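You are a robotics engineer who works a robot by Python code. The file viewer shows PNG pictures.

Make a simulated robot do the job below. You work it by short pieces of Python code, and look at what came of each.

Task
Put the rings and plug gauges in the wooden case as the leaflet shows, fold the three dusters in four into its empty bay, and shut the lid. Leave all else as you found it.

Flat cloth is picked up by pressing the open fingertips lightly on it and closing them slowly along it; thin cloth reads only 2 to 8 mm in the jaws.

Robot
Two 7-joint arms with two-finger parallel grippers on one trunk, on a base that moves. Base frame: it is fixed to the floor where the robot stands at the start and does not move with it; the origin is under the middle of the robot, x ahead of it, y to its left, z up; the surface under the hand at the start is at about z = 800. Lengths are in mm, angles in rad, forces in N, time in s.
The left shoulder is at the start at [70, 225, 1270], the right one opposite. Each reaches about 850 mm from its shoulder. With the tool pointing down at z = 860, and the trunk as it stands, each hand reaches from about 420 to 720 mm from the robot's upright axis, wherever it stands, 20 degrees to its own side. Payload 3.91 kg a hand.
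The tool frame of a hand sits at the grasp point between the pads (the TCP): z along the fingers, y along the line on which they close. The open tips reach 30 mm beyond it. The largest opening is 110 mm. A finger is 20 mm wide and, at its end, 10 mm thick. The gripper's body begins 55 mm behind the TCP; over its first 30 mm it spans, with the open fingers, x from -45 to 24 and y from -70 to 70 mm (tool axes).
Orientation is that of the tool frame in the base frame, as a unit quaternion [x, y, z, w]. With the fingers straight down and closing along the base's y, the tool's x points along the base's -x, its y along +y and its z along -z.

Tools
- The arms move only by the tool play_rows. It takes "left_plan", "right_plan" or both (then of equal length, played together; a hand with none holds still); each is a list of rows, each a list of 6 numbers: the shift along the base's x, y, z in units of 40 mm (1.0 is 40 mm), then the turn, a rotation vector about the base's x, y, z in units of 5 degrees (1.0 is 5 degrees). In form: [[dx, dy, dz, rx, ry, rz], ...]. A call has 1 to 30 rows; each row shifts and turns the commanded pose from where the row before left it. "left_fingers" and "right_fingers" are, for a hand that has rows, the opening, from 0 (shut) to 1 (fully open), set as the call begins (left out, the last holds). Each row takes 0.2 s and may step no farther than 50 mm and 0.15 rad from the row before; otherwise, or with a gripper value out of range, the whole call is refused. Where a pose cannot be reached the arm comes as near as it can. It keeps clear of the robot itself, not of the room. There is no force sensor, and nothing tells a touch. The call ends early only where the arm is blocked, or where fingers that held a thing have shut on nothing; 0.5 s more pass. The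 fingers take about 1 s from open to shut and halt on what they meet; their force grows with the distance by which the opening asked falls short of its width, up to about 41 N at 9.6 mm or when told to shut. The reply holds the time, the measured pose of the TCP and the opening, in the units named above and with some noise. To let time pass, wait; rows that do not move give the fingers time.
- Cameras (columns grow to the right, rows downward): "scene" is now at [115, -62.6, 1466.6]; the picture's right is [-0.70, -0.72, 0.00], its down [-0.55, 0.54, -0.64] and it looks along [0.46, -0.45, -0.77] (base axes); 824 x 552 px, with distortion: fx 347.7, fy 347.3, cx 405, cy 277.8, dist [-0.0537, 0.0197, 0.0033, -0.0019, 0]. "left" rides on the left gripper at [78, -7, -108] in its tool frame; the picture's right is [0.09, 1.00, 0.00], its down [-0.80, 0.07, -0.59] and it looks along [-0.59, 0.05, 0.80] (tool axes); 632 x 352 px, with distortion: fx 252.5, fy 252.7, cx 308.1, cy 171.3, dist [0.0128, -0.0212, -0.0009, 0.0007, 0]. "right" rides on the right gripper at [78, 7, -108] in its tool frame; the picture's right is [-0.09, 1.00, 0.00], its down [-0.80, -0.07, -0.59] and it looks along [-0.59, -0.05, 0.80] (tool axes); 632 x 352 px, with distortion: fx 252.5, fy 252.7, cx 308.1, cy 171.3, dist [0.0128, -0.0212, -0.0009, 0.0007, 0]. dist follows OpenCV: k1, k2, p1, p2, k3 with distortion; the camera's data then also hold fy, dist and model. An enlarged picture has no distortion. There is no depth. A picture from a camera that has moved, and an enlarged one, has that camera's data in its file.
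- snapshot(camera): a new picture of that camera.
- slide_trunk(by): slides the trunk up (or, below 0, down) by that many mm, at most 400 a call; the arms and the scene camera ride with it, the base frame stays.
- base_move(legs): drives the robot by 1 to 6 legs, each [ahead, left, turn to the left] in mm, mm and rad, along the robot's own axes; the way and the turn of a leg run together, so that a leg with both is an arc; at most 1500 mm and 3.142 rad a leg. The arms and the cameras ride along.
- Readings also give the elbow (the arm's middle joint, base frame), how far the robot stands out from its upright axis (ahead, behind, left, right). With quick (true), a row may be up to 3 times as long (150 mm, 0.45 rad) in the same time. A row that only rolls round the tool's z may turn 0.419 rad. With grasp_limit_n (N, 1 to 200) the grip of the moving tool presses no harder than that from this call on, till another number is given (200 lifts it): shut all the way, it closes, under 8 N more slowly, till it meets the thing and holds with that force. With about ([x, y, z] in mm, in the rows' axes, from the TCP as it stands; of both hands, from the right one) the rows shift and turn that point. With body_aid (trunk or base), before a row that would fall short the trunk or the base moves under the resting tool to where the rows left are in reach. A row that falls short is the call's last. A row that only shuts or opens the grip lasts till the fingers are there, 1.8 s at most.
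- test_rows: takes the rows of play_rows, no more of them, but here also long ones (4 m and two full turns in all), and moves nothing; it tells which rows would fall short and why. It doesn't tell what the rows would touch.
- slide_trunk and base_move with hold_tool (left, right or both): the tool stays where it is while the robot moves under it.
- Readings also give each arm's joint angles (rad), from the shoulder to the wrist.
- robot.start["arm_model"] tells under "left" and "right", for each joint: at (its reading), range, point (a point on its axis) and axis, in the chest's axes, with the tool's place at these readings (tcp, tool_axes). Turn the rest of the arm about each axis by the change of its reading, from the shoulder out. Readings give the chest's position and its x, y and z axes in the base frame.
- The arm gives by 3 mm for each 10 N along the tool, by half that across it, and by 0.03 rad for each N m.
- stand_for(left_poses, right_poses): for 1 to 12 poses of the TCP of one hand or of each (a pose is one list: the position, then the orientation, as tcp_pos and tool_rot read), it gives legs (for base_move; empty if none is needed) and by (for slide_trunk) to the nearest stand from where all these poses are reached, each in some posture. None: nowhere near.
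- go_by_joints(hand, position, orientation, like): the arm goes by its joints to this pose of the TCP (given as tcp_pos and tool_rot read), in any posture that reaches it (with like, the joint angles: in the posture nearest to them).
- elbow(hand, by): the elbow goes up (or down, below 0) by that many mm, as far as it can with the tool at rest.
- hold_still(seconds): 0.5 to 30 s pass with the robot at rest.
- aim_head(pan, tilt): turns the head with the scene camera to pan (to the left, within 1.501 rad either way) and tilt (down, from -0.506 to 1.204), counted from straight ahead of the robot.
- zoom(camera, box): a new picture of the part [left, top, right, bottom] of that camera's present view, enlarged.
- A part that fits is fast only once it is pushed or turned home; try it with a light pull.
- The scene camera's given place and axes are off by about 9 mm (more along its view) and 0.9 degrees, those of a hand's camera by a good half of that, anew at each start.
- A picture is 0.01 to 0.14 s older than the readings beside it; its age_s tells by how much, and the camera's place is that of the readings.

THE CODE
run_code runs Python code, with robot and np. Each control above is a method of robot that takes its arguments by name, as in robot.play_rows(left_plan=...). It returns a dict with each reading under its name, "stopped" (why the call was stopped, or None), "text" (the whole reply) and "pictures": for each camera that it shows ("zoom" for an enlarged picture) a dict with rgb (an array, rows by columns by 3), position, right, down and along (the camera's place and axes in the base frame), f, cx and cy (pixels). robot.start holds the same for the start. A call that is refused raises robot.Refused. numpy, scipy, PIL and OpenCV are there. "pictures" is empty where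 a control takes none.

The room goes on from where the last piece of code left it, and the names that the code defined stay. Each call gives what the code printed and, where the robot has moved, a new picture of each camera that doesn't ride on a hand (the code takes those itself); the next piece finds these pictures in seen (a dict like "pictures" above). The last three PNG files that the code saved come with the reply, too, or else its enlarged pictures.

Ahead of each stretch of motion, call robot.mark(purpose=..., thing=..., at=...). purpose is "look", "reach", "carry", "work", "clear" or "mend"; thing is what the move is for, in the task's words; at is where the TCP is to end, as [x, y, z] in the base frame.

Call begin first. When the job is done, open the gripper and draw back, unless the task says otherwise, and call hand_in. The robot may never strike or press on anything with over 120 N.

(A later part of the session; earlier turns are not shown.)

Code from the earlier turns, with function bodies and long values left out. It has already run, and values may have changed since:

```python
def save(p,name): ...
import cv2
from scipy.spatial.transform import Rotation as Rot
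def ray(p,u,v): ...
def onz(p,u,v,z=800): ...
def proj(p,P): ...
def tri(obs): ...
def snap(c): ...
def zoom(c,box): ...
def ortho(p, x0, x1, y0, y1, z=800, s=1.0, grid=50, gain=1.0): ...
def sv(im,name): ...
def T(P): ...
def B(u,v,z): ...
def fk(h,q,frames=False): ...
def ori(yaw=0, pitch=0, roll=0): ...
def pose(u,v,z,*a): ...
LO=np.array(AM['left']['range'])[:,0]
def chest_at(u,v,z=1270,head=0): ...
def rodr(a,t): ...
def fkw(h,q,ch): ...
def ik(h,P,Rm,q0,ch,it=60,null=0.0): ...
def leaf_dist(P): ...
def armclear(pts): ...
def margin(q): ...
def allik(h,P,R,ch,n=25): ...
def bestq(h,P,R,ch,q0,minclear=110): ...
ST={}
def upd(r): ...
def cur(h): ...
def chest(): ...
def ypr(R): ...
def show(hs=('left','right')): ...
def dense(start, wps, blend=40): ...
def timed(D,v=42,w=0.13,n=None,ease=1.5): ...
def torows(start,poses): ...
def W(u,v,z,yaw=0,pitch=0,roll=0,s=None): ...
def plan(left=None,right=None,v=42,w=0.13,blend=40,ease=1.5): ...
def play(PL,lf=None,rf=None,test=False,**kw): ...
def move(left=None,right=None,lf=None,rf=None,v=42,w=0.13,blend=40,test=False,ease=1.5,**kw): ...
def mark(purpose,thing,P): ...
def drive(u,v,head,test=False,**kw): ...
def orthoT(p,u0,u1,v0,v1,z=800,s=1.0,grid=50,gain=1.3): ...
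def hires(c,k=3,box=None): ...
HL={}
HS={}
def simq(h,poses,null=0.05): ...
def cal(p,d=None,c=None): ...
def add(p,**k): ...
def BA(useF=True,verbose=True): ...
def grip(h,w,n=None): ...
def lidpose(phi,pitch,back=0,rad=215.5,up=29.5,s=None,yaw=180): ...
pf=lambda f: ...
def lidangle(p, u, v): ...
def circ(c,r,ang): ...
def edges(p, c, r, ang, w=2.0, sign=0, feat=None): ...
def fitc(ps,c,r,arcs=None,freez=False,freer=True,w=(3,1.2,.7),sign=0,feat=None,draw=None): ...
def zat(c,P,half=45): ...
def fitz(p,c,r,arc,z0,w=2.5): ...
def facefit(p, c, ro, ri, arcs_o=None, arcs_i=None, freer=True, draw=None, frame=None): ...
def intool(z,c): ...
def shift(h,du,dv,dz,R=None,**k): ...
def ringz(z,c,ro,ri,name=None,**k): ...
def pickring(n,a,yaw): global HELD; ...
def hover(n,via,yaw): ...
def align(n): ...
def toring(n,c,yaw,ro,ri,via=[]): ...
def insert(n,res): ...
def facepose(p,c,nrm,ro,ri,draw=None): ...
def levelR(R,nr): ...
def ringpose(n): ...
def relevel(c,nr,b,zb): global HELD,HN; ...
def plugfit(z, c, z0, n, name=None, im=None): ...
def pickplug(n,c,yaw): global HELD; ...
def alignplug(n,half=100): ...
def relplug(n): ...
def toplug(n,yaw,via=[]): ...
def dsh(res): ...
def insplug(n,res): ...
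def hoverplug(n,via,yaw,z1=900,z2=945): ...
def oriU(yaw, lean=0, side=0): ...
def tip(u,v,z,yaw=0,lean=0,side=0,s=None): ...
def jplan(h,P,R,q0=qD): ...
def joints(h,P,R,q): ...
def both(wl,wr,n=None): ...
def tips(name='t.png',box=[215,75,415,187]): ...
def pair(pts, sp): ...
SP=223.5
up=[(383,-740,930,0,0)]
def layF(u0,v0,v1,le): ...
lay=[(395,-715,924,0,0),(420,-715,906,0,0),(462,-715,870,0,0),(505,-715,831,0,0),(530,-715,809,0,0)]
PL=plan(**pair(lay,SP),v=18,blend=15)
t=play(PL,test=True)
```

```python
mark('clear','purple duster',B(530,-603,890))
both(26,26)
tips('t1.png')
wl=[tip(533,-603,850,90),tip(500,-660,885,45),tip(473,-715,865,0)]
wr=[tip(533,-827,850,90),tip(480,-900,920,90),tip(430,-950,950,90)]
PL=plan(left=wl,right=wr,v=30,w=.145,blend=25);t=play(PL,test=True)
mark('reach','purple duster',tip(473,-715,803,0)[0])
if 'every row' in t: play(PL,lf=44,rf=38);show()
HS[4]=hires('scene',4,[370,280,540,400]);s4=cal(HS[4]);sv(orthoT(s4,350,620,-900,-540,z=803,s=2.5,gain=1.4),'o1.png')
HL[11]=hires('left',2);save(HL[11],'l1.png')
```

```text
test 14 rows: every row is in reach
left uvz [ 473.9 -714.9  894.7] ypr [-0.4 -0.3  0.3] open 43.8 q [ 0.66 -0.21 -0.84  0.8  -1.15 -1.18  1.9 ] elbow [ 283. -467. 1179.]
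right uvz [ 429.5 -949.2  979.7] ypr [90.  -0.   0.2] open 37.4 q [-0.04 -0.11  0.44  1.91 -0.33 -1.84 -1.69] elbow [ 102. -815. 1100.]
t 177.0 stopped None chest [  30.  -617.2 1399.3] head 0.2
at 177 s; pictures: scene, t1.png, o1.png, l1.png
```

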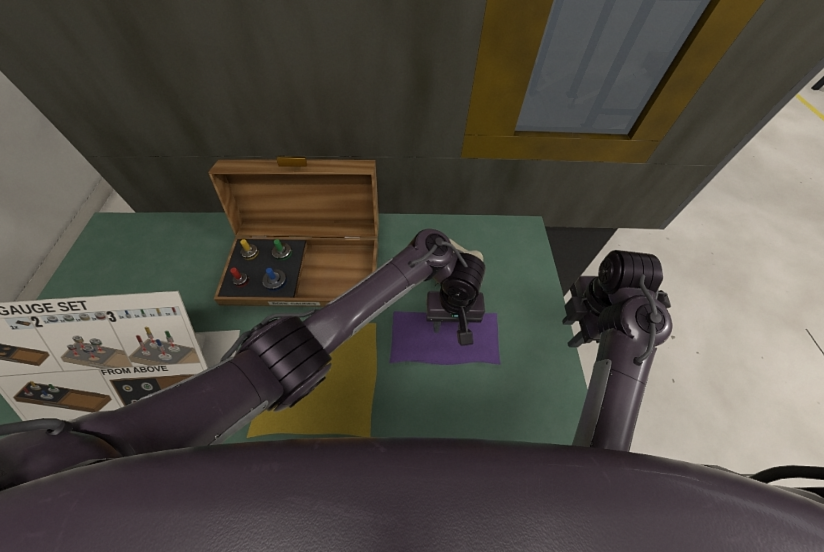

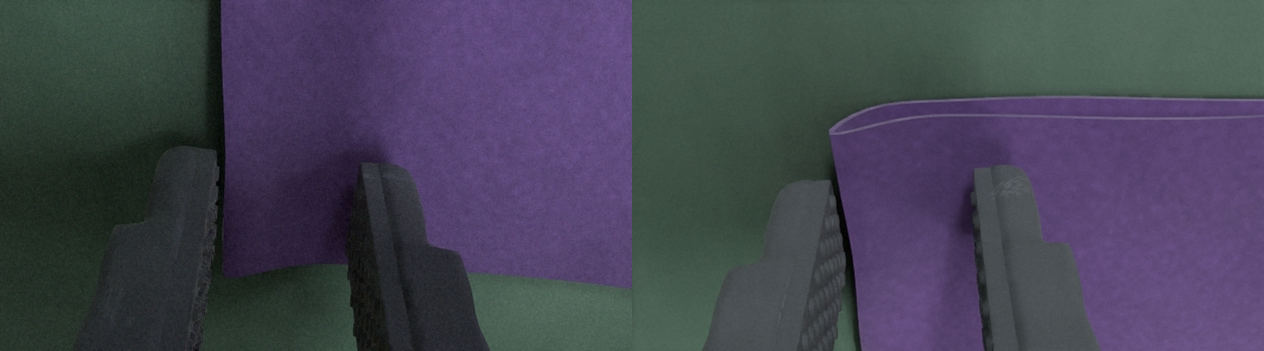

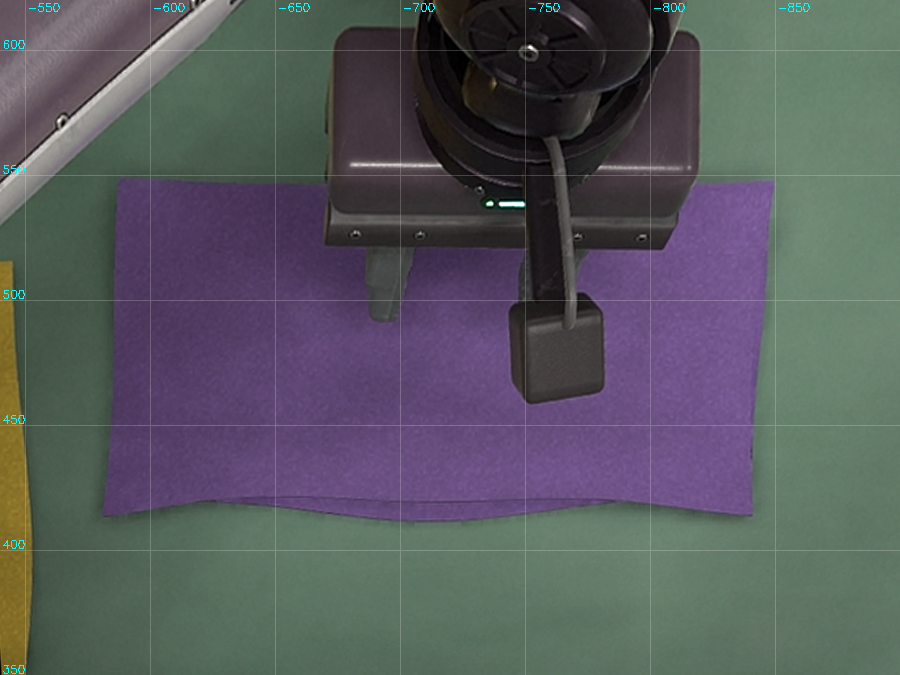

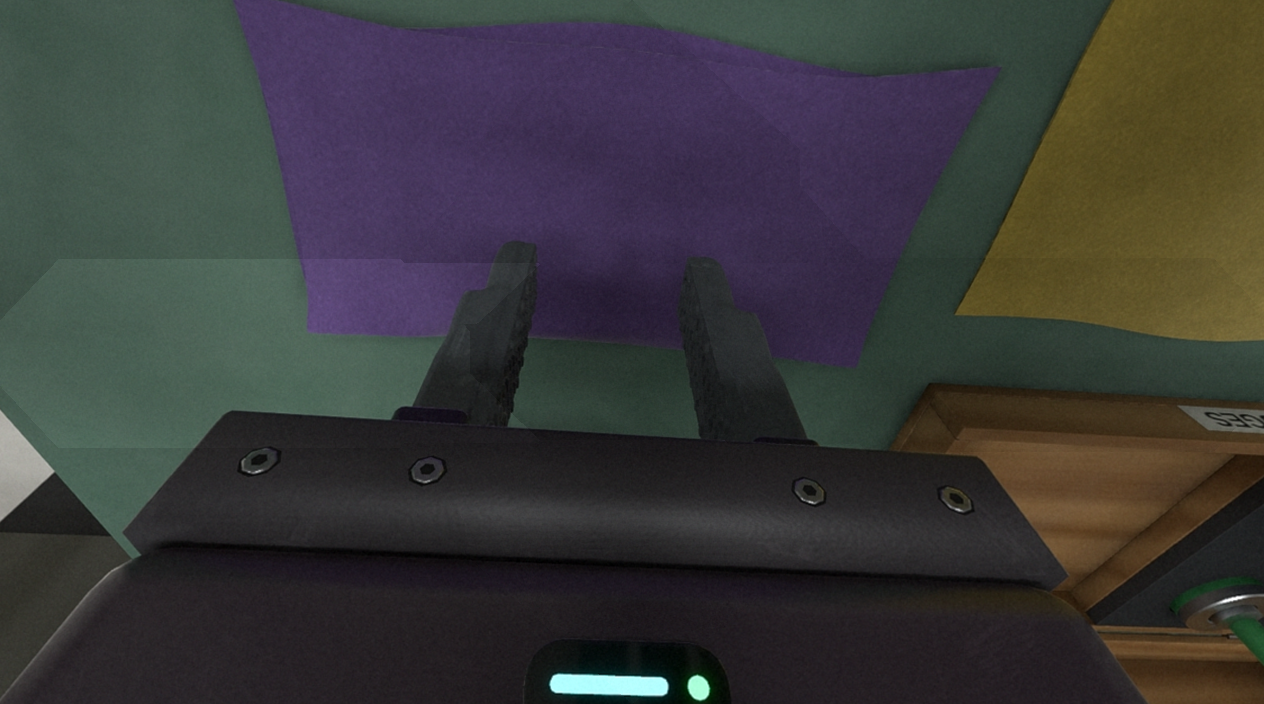

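```python
l11=cal(HL[11]);print([T(onz(l11,*x,803))[:2] for x in((309,331),(858,367),(1001,67),(235,0),(600,44))])
c=(482,-715.5)
wl=[tip(*c,815,0,s=22),tip(*c,801,0,s=6)]
PL=plan(left=wl,blend=0);t=play(PL,test=True)
if 'every row' in t:
    play(PL);show(['left']);grip('left',0,7);show(['left'])
HL[12]=hires('left',2);save(HL[12],'l1.png')
save(snap('right'),'r1.png')
```

```text
[array([ 548.85, -852.05]), array([ 549.63, -582.19]), array([ 413.96, -582.87]), array([ 417.22, -840.31]), array([ 419.22, -722.7 ])]
test 7 rows: left hand would fall short: row 3, 4, 6 (row 3: the arm would meet the robot's body; short by 15.0 mm and 0.0 rad; the last pose is in reach with the trunk moved by -50.0 mm; with body_aid the robot looks for a place from which the rows are in reach)
at 177 s; pictures: scene, l1.png, r1.png
```

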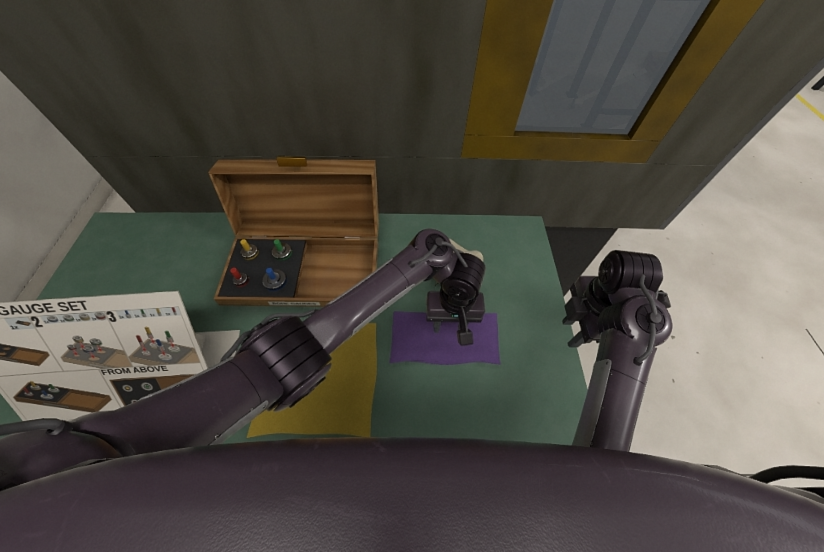

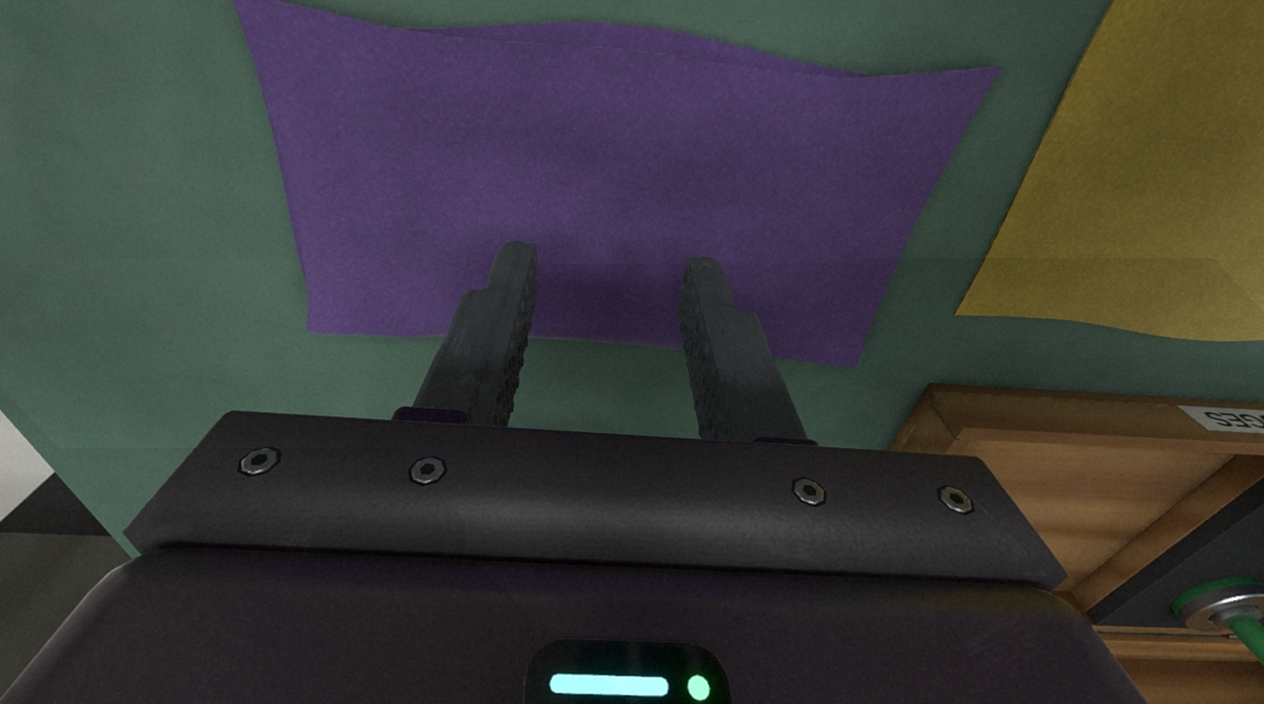

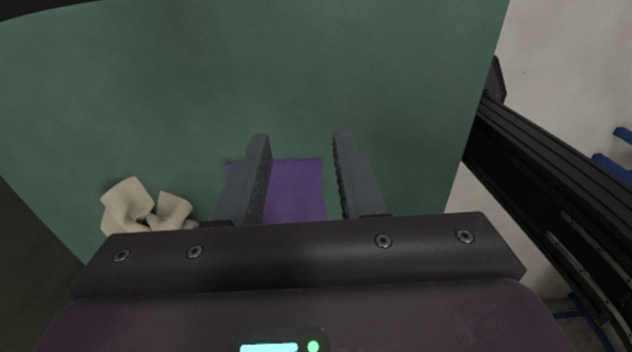

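```python
upd(robot.slide_trunk(by=-50));show(['left'])
wl=[tip(*c,809,0,s=8),tip(*c,801,0,s=5)]
PL=plan(left=wl,blend=0);t=play(PL,test=True)
if 'every row' in t:
    play(PL);show(['left']);grip('left',0,7);show(['left'])
HL[12]=hires('left',2);save(HL[12],'l1.png')
save(zoom('right',[180,120,400,240]),'r1.png')
```

```text
left uvz [ 473.2 -715.6  845.5] ypr [-0.4 -0.3  0.2] open 43.8 q [ 0.66 -0.21 -0.84  0.8  -1.15 -1.18  1.91] elbow [ 283. -468. 1129.]
t 178.2 stopped None chest [  29.6 -617.2 1349.3] head 0.2
test 5 rows: every row is in reach
left uvz [ 482.2 -715.2  831.9] ypr [ 0.1  0.  -0.1] open 43.8 q [ 0.68 -0.22 -0.87  0.73 -1.05 -1.13  1.84] elbow [ 288. -470. 1133.]
t 179.3 stopped None chest [  29.2 -617.  1349.4] head 0.2
left uvz [ 482.5 -715.7  832.1] ypr [ 0.4  0.2 -0.3] open 3.5 q [ 0.68 -0.22 -0.87  0.74 -1.05 -1.13  1.84] elbow [ 287. -468. 1132.]
t 183.3 stopped None chest [  29.4 -617.2 1349.3] head 0.2
at 183 s; pictures: scene, l1.png, r1.png
```

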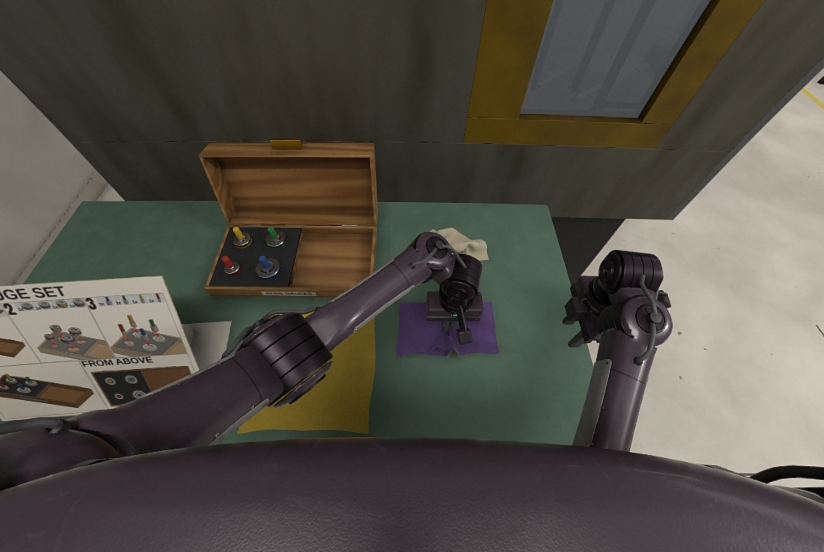

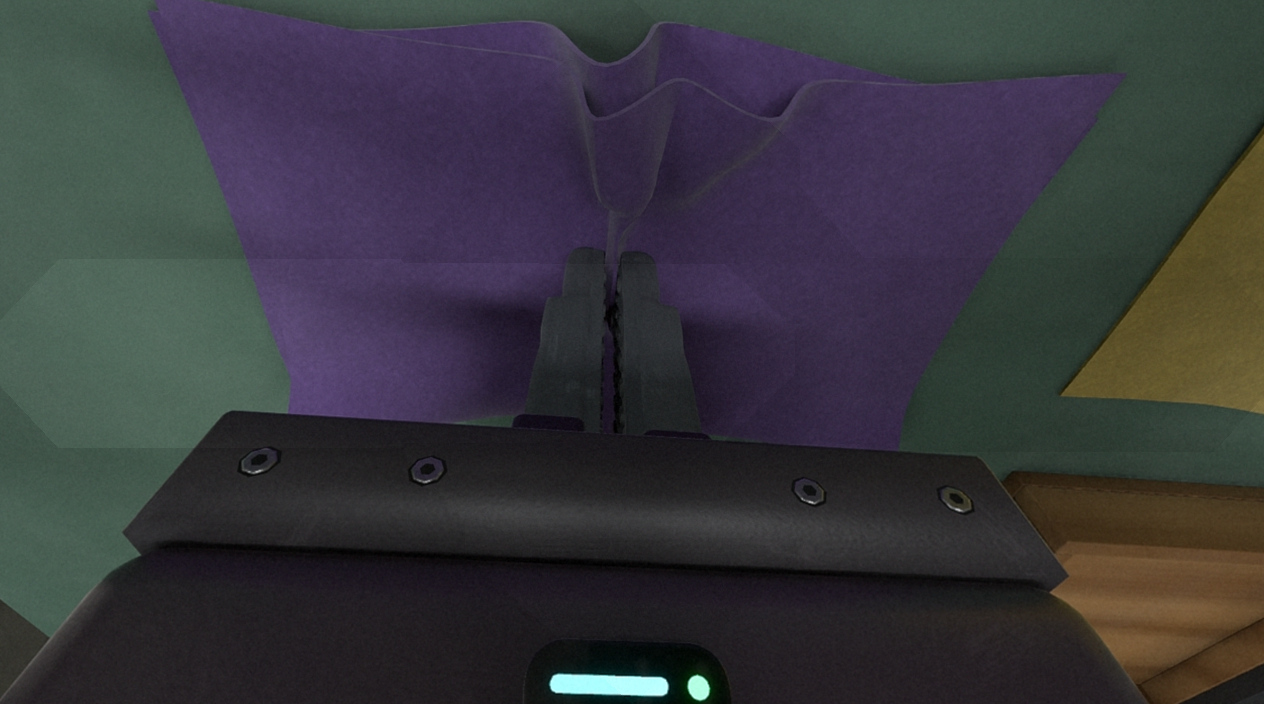

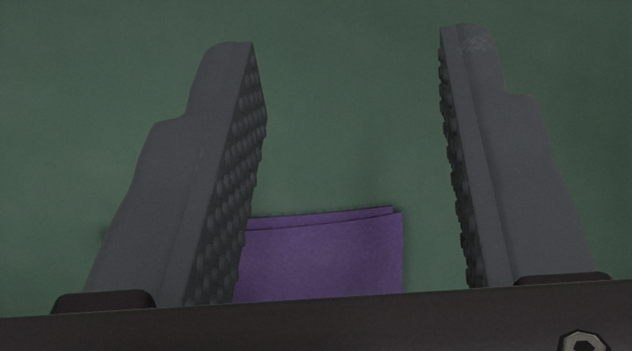

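```python
mark('work','purple duster',tip(482,-715,945)[0])
move(left=[tip(482,-715.5,842,0)],v=14);show(['left'])
HL[12]=hires('left',2);save(HL[12],'l1.png')
save(zoom('scene',[385,285,515,375]),'s.png')
```

```text
left uvz [ 482.3 -715.4  870.7] ypr [-0.1 -0.3  0.3] open 3.5 q [ 0.7  -0.23 -0.78  0.8  -1.27 -1.22  2.  ] elbow [ 292. -473. 1138.]
t 184.7 stopped None chest [  29.8 -617.4 1348.9] head 0.2
at 185 s; pictures: scene, l1.png, s.png
```

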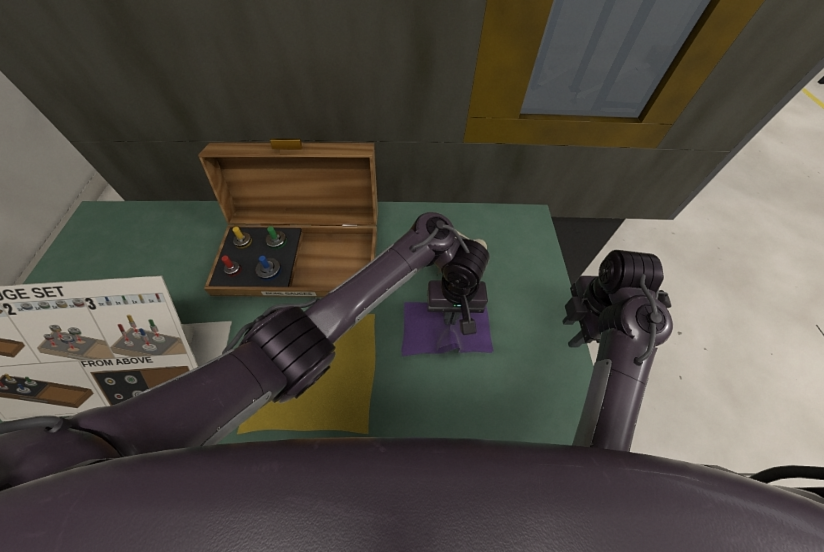

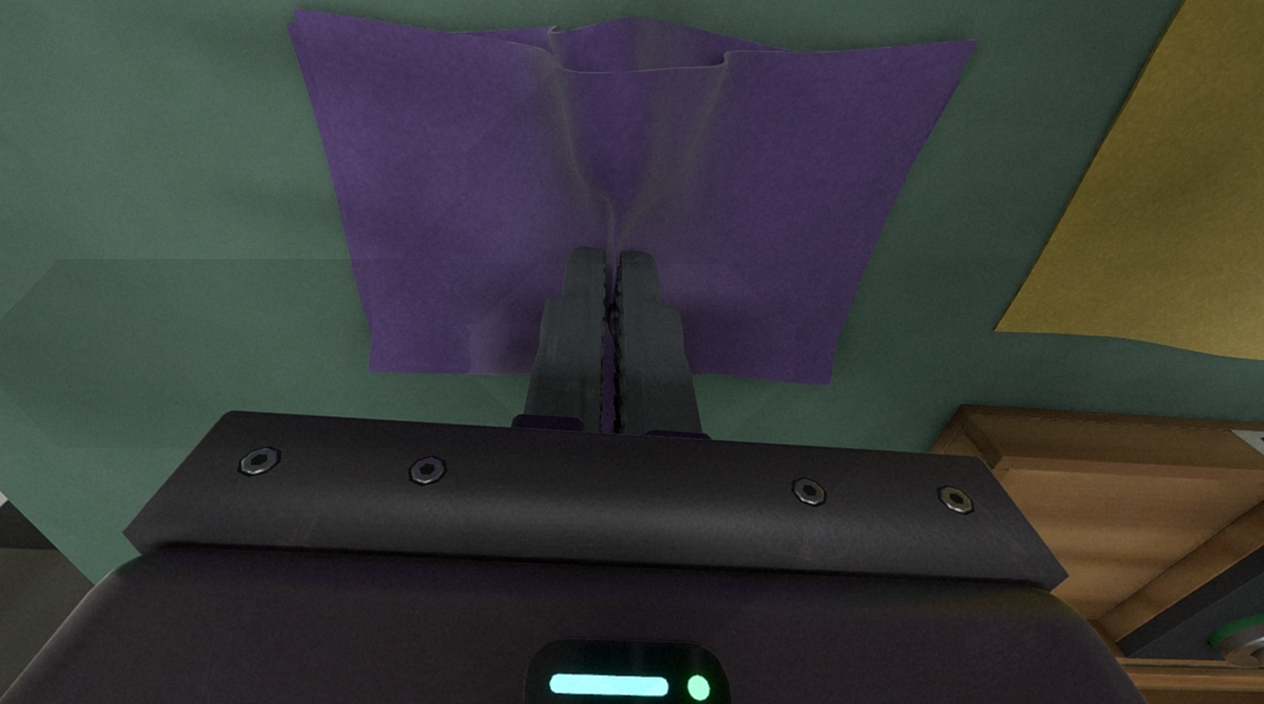

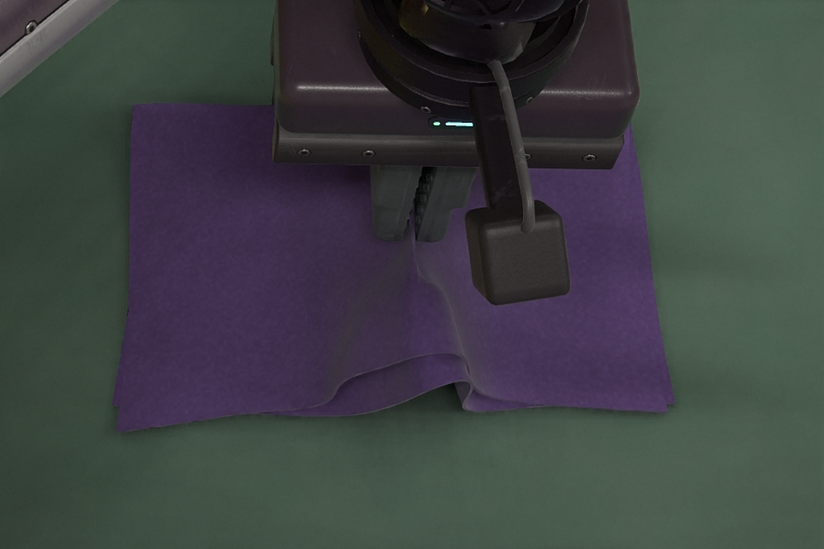

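```python
Sz=zoom('scene',[385,285,515,375]);Sz['cam']='scene';sz=cal(Sz);l12=cal(HL[12])
def curvetri(pa,pt,pb,poly):
    poly=np.array(poly,float);best=None
    for i in range(len(poly)-1):
        for s in np.linspace(0,1,12):
            X,e=tri([(pa,*pt),(pb,*(poly[i]+s*(poly[i+1]-poly[i])))])
            if best is None or e[0]<best[1]:best=(X,e[0])
    return T(best[0]).round(1),round(best[1],1)
top=[(290,409),(328,402),(342,381),(400,363),(445,353),(462,357),(470,385),(500,402)]
low=[(280,413),(340,415),(380,407),(420,393),(452,381),(468,385),(470,400)]
for pt in((570,70),(620,72),(680,68),(722,64)):print('top',curvetri(l12,pt,sz,top))
for pt in((560,28),(600,23),(640,17),(700,30)):print('low',curvetri(l12,pt,sz,low))
z=zoom('left',[240,0,400,140]);sv(cv2.resize(np.clip(z['rgb']*1.8,0,255).astype(np.uint8),None,fx=2,fy=2),'l1.png')
```

```text
top (array([ 426.2, -729.6,  846.2]), np.float64(0.0))
top (array([ 425.9, -717.9,  845.1]), np.float64(0.2))
top (array([ 425. , -702.9,  835.3]), np.float64(0.2))
top (array([ 424.5, -690.3,  823.6]), np.float64(0.0))
low (array([ 418.9, -732.7,  838.3]), np.float64(0.1))
low (array([ 416.5, -723.6,  844.6]), np.float64(0.2))
low (array([ 415.3, -714.1,  836.3]), np.float64(0.1))
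low (array([ 418.1, -696. ,  812. ]), np.float64(0.1))
at 185 s; pictures: l1.png
```

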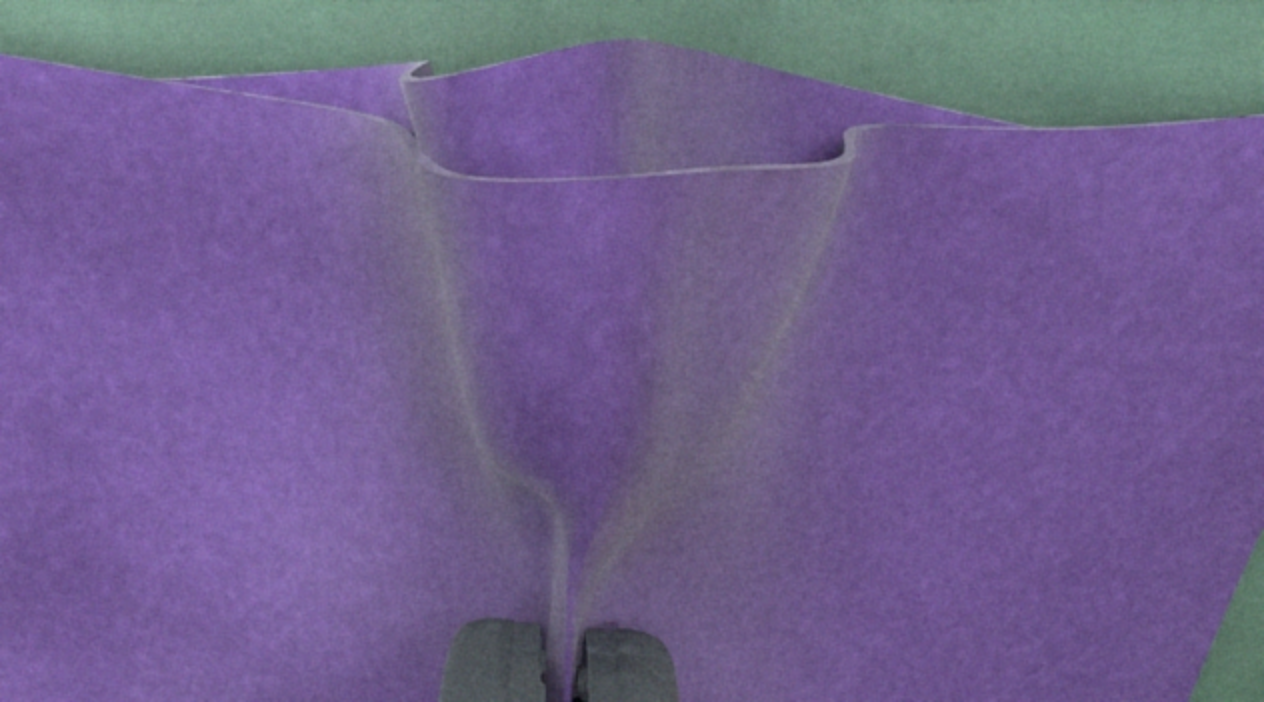

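```python
LO0=LO.copy();LO[1]=-0.2
seq={'left':[(400,-600,960,0,0,0),(660,-440,960,0,0,0),(660,-355,925,0,0,0),(660,-485,818,0,0,20),(660,-385,818,0,0,0),(381,-307,800,90,0,0),(360,-330,930,90,0,0),(507,-330,810,90,0,0),(458,-440,802,0,0,0),(458,-440,960,0,0,0)],
'right':[(385,-528,800,90,0,0),(360,-552,930,90,0,0),(507,-552,810,90,0,0)]}
for st in [(100,-480,1350,0),(120,-480,1380,0),(120,-440,1380,0)]:
    ch=chest_at(*st);print(st)
    for h in seq:
        q=np.array(ST[h+'_joint angles'],float)
        for t in seq[h]:
            P,R,_=tip(*t);q,e,pts=ik(h,P,R.as_matrix(),q,ch,it=60,null=.3);print('  ',h,t,q.round(2).tolist(),round(e),round(margin(q),2),T(pts[3]).round(),round(armclear(pts)))
```

```text
(100, -480, 1350, 0)
   left (400, -600, 960, 0, 0, 0) [0.12, -0.13, -1.01, 1.79, 0.09, -1.97, 0.93] 0 0.04 [ 219. -313. 1058.] 221
   left (660, -440, 960, 0, 0, 0) [0.51, -0.16, -0.39, 1.31, 0.22, -1.85, 0.2] 0 0.04 [ 334. -311. 1102.] 148
   left (660, -355, 925, 0, 0, 0) [0.43, -0.05, -0.27, 1.36, 0.28, -1.8, -0.0] 0 0.15 [ 315. -279. 1086.] 108
   left (660, -485, 818, 0, 0, 20) [0.67, -0.2, -0.59, 0.71, -0.6, -1.57, 1.17] 61 0.0 [ 367. -328. 1132.] 155
   left (660, -385, 818, 0, 0, 0) [0.6, 0.01, -0.3, 0.86, -0.91, -1.35, 1.15] 0 0.21 [ 357. -260. 1113.] 71
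   left (381, -307, 800, 90, 0, 0) [-0.52, 0.13, -0.12, 1.99, -0.41, -1.45, 2.15] 0 0.33 [  41. -220. 1081.] 87
   left (360, -330, 930, 90, 0, 0) [-0.58, 0.19, -0.29, 2.39, -0.05, -1.79, 1.96] 0 0.12 [  26. -207. 1092.] 151
   left (507, -330, 810, 90, 0, 0) [-0.12, 0.03, -0.23, 1.7, 0.05, -1.57, 1.74] 0 0.23 [ 155. -253. 1050.] 98
   left (458, -440, 802, 0, 0, 0) [-0.09, 0.06, -0.47, 1.65, -0.53, -1.55, 1.0] 0 0.26 [ 163. -248. 1049.] 146
   left (458, -440, 960, 0, 0, 0) [-0.03, 0.05, -0.59, 2.05, 0.06, -2.0, 0.54] 0 0.01 [ 179. -253. 1049.] 196
   right (385, -528, 800, 90, 0, 0) [-0.26, 0.21, -0.64, 1.85, -0.15, -1.51, -0.75] 0 0.41 [ 111. -758. 1061.] 311
   right (360, -552, 930, 90, 0, 0) [-0.36, 0.25, -0.62, 2.28, -0.04, -1.85, -0.87] 0 0.16 [  85. -771. 1070.] 350
   right (507, -552, 810, 90, 0, 0) [-0.04, 0.01, -0.43, 1.61, -0.02, -1.57, -1.12] 0 0.21 [ 180. -703. 1050.] 346
(120, -480, 1380, 0)
   left (400, -600, 960, 0, 0, 0) [0.03, -0.11, -0.99, 1.78, -0.1, -1.9, 1.09] 0 0.09 [ 214. -307. 1084.] 236
   left (660, -440, 960, 0, 0, 0) [0.42, -0.15, -0.36, 1.35, 0.06, -1.8, 0.33] 0 0.05 [ 330. -309. 1118.] 151
   left (660, -355, 925, 0, 0, 0) [0.34, -0.06, -0.23, 1.39, 0.12, -1.74, 0.12] 0 0.14 [ 310. -279. 1104.] 111
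   left (660, -485, 818, 0, 0, 20) [0.58, -0.2, -0.71, 0.74, -0.09, -1.53, 0.78] 43 0.0 [ 365. -329. 1145.] 165
   left (660, -385, 818, 0, 0, 0) [0.42, -0.03, -0.26, 1.0, -0.45, -1.4, 0.7] 0 0.17 [ 333. -272. 1115.] 89
   left (381, -307, 800, 90, 0, 0) [-0.58, 0.12, -0.23, 1.94, 0.14, -1.34, 1.69] 0 0.32 [  44. -226. 1120.] 91
   left (360, -330, 930, 90, 0, 0) [-0.58, 0.4, -0.48, 2.35, 0.38, -1.67, 1.8] 0 0.16 [  54. -148. 1136.] 151
   left (507, -330, 810, 90, 0, 0) [-0.17, 0.02, -0.27, 1.65, 0.31, -1.48, 1.53] 0 0.22 [ 161. -256. 1081.] 113
   left (458, -440, 802, 0, 0, 0) [-0.12, 0.12, -0.56, 1.63, -0.32, -1.46, 0.89] 0 0.32 [ 173. -232. 1081.] 150
   left (458, -440, 960, 0, 0, 0) [-0.13, 0.08, -0.59, 2.05, -0.03, -1.91, 0.62] 0 0.1 [ 171. -246. 1080.] 199
   right (385, -528, 800, 90, 0, 0) [-0.27, 0.25, -0.7, 1.79, -0.1, -1.42, -0.73] 0 0.45 [ 129. -770. 1094.] 311
   right (360, -552, 930, 90, 0, 0) [-0.41, 0.32, -0.65, 2.25, -0.05, -1.74, -0.8] 0 0.26 [  92. -790. 1110.] 350
   right (507, -552, 810, 90, 0, 0) [-0.08, 0.04, -0.44, 1.57, -0.09, -1.49, -1.04] 0 0.24 [ 188. -711. 1080.] 346
(120, -440, 1380, 0)
   left (400, -600, 960, 0, 0, 0) [0.11, -0.2, -0.85, 1.54, -1.47, -1.62, 2.32] 103 0.0 [ 238. -291. 1092.] 210
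   left (660, -440, 960, 0, 0, 0) [0.79, -0.2, -0.24, 0.77, -1.47, -1.54, 1.78] 21 0.0 [ 413. -281. 1187.] 146
   left (660, -355, 925, 0, 0, 0) [0.43, -0.16, -0.03, 1.24, -0.9, -1.75, 0.99] 0 0.04 [ 335. -267. 1120.] 90
   left (660, -485, 818, 0, 0, 20) [0.5, -0.2, -0.67, 0.89, -0.2, -1.6, 0.86] 99 0.0 [ 345. -289. 1131.] 138
   left (660, -385, 818, 0, 0, 0) [0.48, -0.07, -0.35, 0.91, -0.52, -1.36, 0.85] 0 0.13 [ 348. -244. 1125.] 71
   left (381, -307, 800, 90, 0, 0) [-0.51, 0.2, -0.4, 1.91, 0.15, -1.36, 1.87] 0 0.4 [  64. -164. 1113.] 91
   left (360, -330, 930, 90, 0, 0) [-0.43, 0.45, -0.67, 2.31, 0.37, -1.71, 1.99] 0 0.2 [  91.  -97. 1123.] 151
   left (507, -330, 810, 90, 0, 0) [-0.13, 0.03, -0.39, 1.62, 0.32, -1.48, 1.64] 0 0.23 [ 171. -217. 1080.] 102
   left (458, -440, 802, 0, 0, 0) [-0.05, 0.08, -0.66, 1.55, -0.33, -1.46, 0.99] 0 0.28 [ 195. -205. 1079.] 137
   left (458, -440, 960, 0, 0, 0) [-0.05, 0.04, -0.69, 1.97, -0.02, -1.91, 0.71] 0 0.1 [ 192. -219. 1079.] 185
   right (385, -528, 800, 90, 0, 0) [-0.37, 0.27, -0.56, 1.85, -0.12, -1.4, -0.83] 0 0.47 [ 103. -737. 1102.] 311
   right (360, -552, 930, 90, 0, 0) [-0.54, 0.3, -0.48, 2.31, -0.07, -1.7, -0.94] 0 0.2 [  59. -748. 1124.] 350
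   right (507, -552, 810, 90, 0, 0) [-0.13, 0.05, -0.33, 1.62, -0.1, -1.48, -1.14] 0 0.25 [ 173. -676. 1081.] 346
at 185 s; pictures: none, as the robot has not moved
```

```python
wl=[tip(482,-715,900,0),tip(470,-695,940,0)]
PL=plan(left=wl,v=20,blend=20);t=play(PL,test=True)
if 'every row' in t:
    play(PL);upd(robot.slide_trunk(by=35));show()
save(snap('left'),'l1.png');save(zoom('scene',[375,265,525,375]),'s.png');save(snap('right'),'r1.png')
```

```text
test 7 rows: every row is in reach
left uvz [ 468.4 -694.9 1004.3] ypr [-0.1  0.1  0. ] open 3.5 q [ 1.45 -0.06 -1.82  1.28 -1.31 -0.05  2.92] elbow [ 391. -428. 1346.]
right uvz [ 428.6 -949.7  965.2] ypr [90.  -0.1  0.2] open 37.4 q [-0.04 -0.11  0.44  1.91 -0.34 -1.84 -1.69] elbow [ 102. -815. 1086.]
t 189.5 stopped None chest [  29.4 -617.1 1385. ] head 0.2
at 190 s; pictures: scene, l1.png, s.png, r1.png
```

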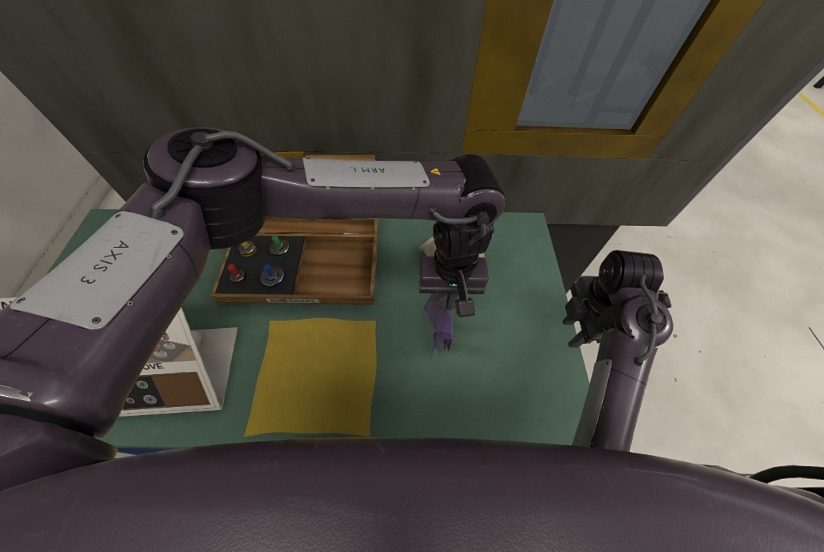

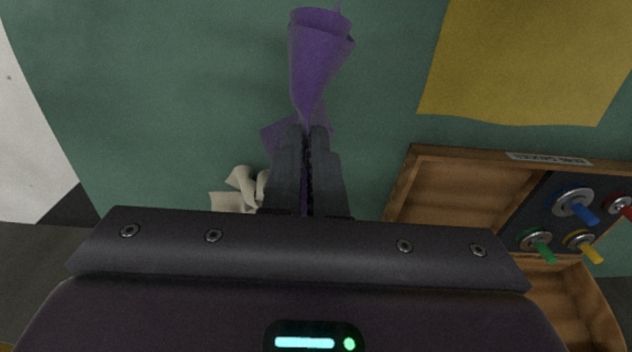

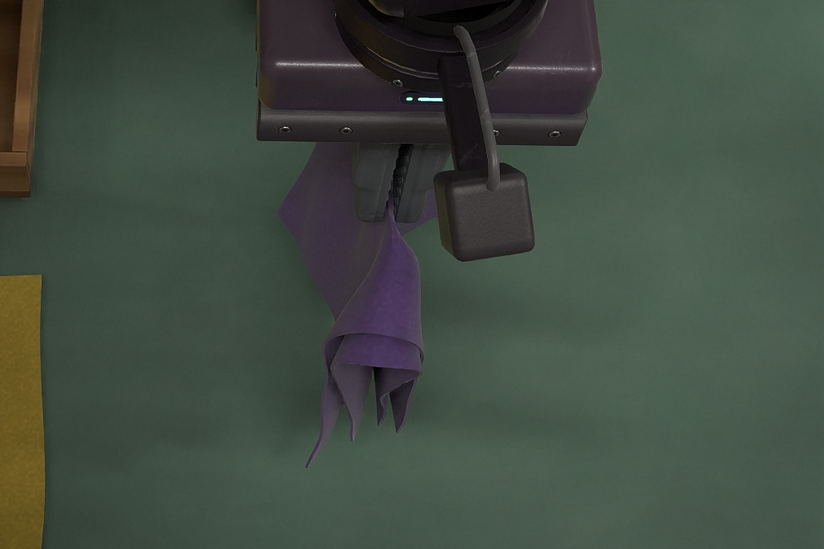

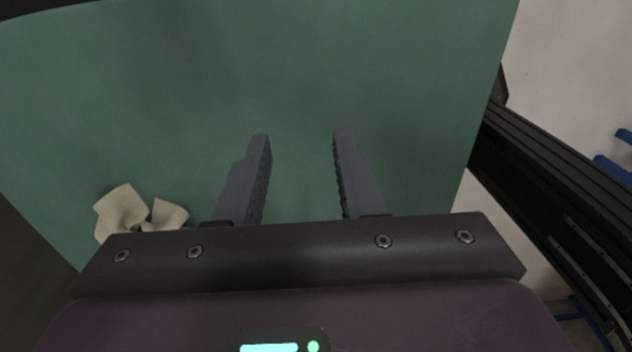

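```python
mark('carry','purple duster',tip(660,-385,820)[0])
r=drive(125,-530,0);show()
def baylay(u,zf,vend=-384):
    d=vend+384
    return [tip(u-10,-570,950,0),tip(u,-520+d,928,0),tip(u,-470+d,902,0),tip(u,-428+d,zf+58,0),tip(u,-398+d,zf+28,0,s=12),tip(u,vend,zf+10,0,s=9)]
PL=plan(left=baylay(660,810),v=18,blend=15);t=play(PL,test=True)
save(snap('left'),'l1.png')
```

```text
left uvz [ 569.1 -613.  1004.3] ypr [-0.4 -0.   0. ] open 3.5 q [ 1.46 -0.06 -1.82  1.28 -1.31 -0.05  2.92] elbow [ 491. -346. 1346.]
right uvz [ 528.2 -868.   965.1] ypr [89.5 -0.3 -0. ] open 37.4 q [-0.04 -0.11  0.44  1.91 -0.34 -1.83 -1.69] elbow [ 200. -732. 1085.]
t 192.4 stopped None chest [ 131.  -533.3 1384.1] head -0.2
test 22 rows: every row is in reach
at 193 s; pictures: scene, l1.png
```

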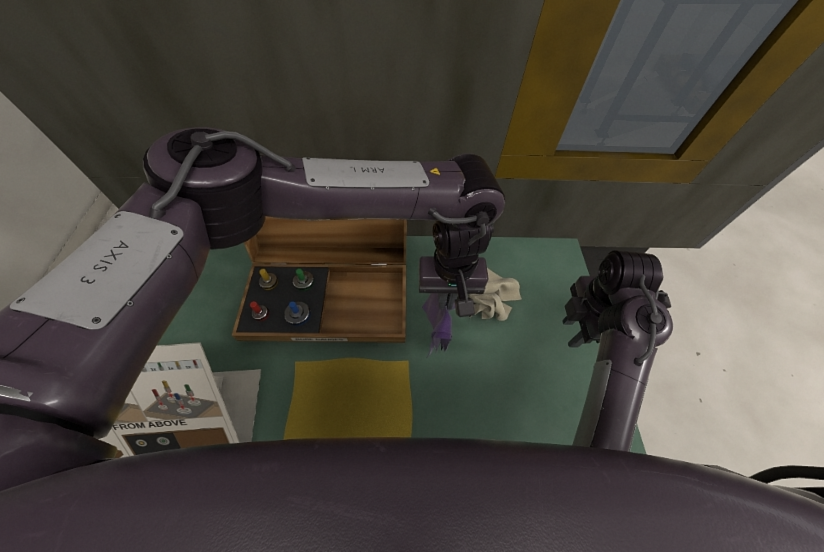

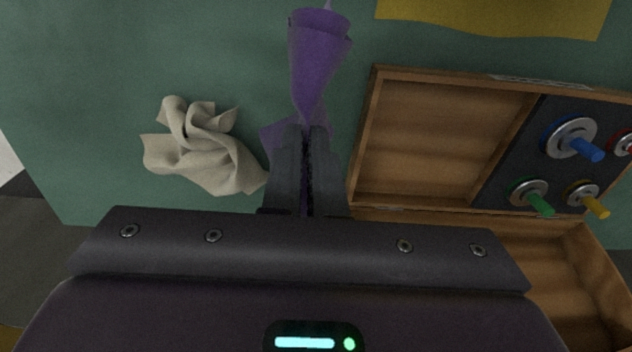

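```python
Lq=snap('left');Lq['cam']='left';lq=cal(Lq);print(T(onz(lq,374,66,835)),T(onz(lq,539,96,833)))
play(PL);show(['left'])
HL[13]=hires('left',2);save(HL[13],'l1.png');save(zoom('scene',[300,240,440,360]),'s.png')
```

```text
[ 556.5  -543.66  835.  ] [ 571.77 -348.71  833.  ]
left uvz [ 660.1 -383.4  850. ] ypr [ 0.  -0.1 -0. ] open 3.8 q [ 1.25  0.28 -2.04  0.97 -0.94  0.04  2.35] elbow [ 471. -243. 1284.]
t 199.5 stopped None chest [ 130.2 -532.9 1384.2] head -0.2
at 200 s; pictures: scene, l1.png, s.png
```

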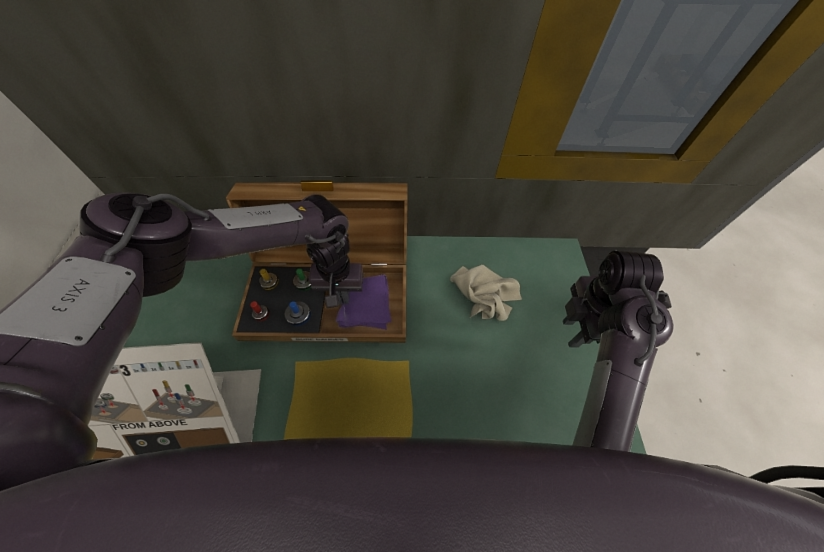

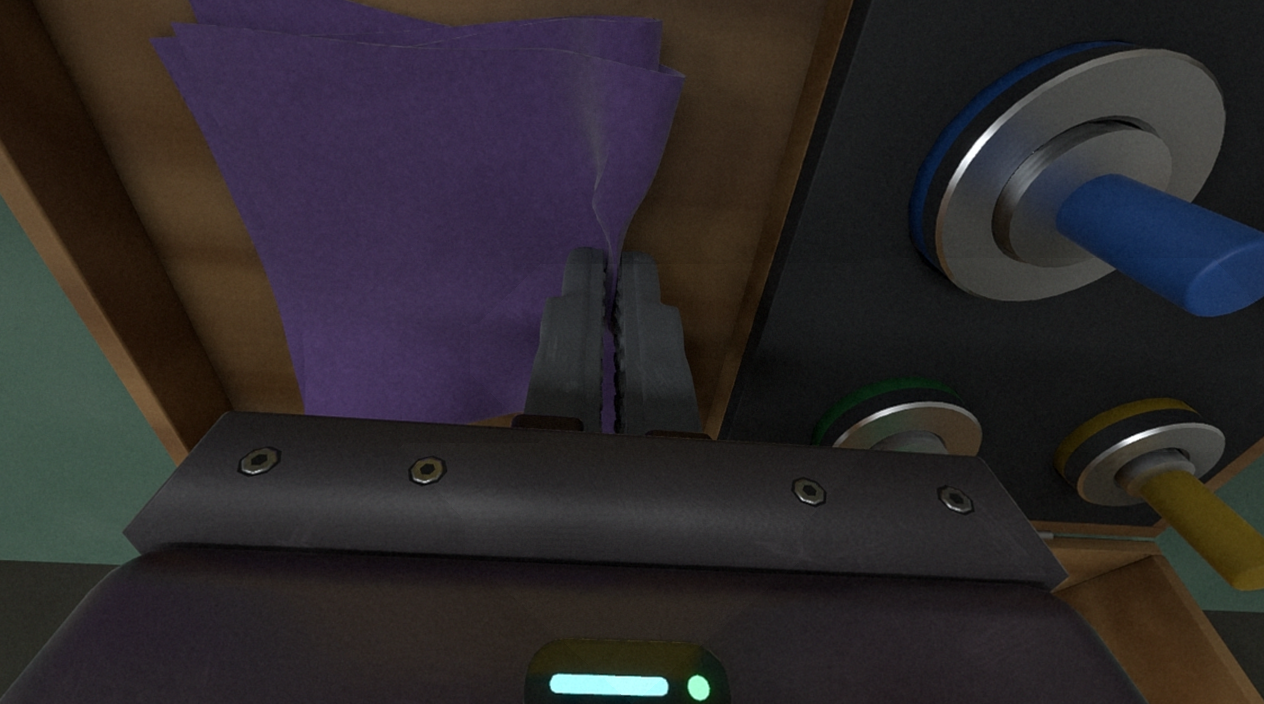

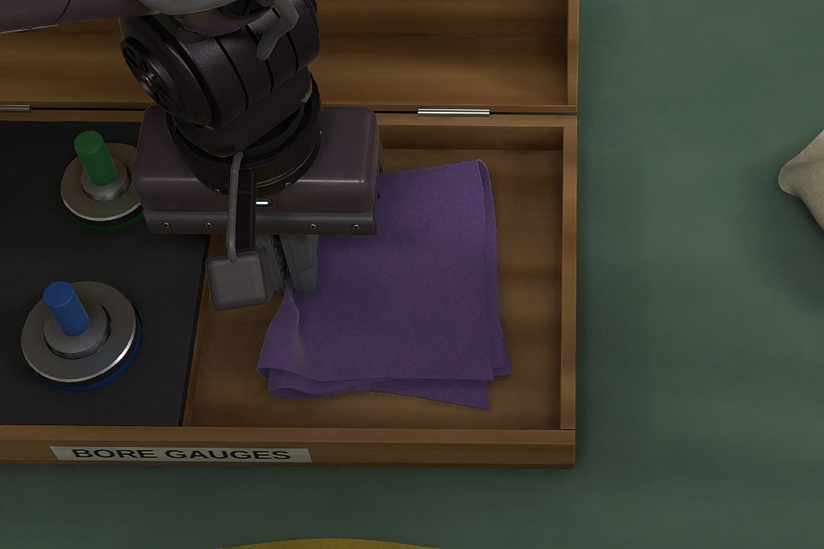

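```python
mark('clear','purple duster',tip(650,-385,920)[0])
grip('left',26)
move(left=[tip(660,-382,860,0),tip(630,-390,915,0)],v=28,blend=20,lf=36);show(['left'])
HL[14]=hires('left',2);save(HL[14],'l1.png')
PLp=tip(382,-308,880,91);PRp=tip(386,-529,880,91)
ql=jplan('left',*PLp[:2],q0=[-.4,.2,-.3,2,0,-1.5,1.8])
move(right=[PRp],test=True)
```

```text
left uvz [ 629.6 -390.   945.5] ypr [0.1 0.3 0. ] open 35.7 q [ 1.44  0.47 -1.97  1.41 -1.1  -0.05  2.52] elbow [ 468. -189. 1342.]
t 202.1 stopped None chest [ 130.1 -532.6 1385.1] head -0.2
left goal [-0.68, 0.03, -0.05, 2.2, 0.14, -1.52, 1.51] 0.0 elbow [  24. -296. 1139.]
   tcp [ 627. -388.  946.] dir [ 0. -0. -1.] cam [ 548. -388. 1054.] elbow [ 469. -186. 1341.] 241
   tcp [ 573. -527.  925.] dir [ 0.1 -0.3 -1. ] cam [ 491. -485. 1021.] elbow [ 456. -202. 1273.] 195
   tcp [ 532. -636.  951.] dir [ 0.1 -0.5 -0.8] cam [ 443. -571. 1027.] elbow [ 425. -218. 1209.] 149
   tcp [ 522. -694. 1000.] dir [ 0.2 -0.7 -0.7] cam [ 421. -630. 1058.] elbow [ 377. -233. 1155.] 125
   tcp [ 542. -692. 1037.] dir [ 0.4 -0.7 -0.6] cam [ 428. -649. 1091.] elbow [ 316. -247. 1115.] 149
   tcp [ 565. -633. 1036.] dir [ 0.5 -0.5 -0.7] cam [ 451. -625. 1103.] elbow [ 245. -260. 1091.] 187
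   tcp [ 558. -535.  997.] dir [ 0.5 -0.3 -0.8] cam [ 463. -564. 1086.] elbow [ 170. -273. 1087.] 208
   tcp [ 497. -419.  943.] dir [ 0.3 -0.1 -0.9] cam [ 444. -479. 1049.] elbow [  94. -285. 1103.] 177
   tcp [ 382. -308.  910.] dir [-0.  0. -1.] cam [ 383. -386. 1018.] elbow [  24. -296. 1139.] 106
test 11 rows: every row is in reach
at 202 s; pictures: scene, l1.png
```

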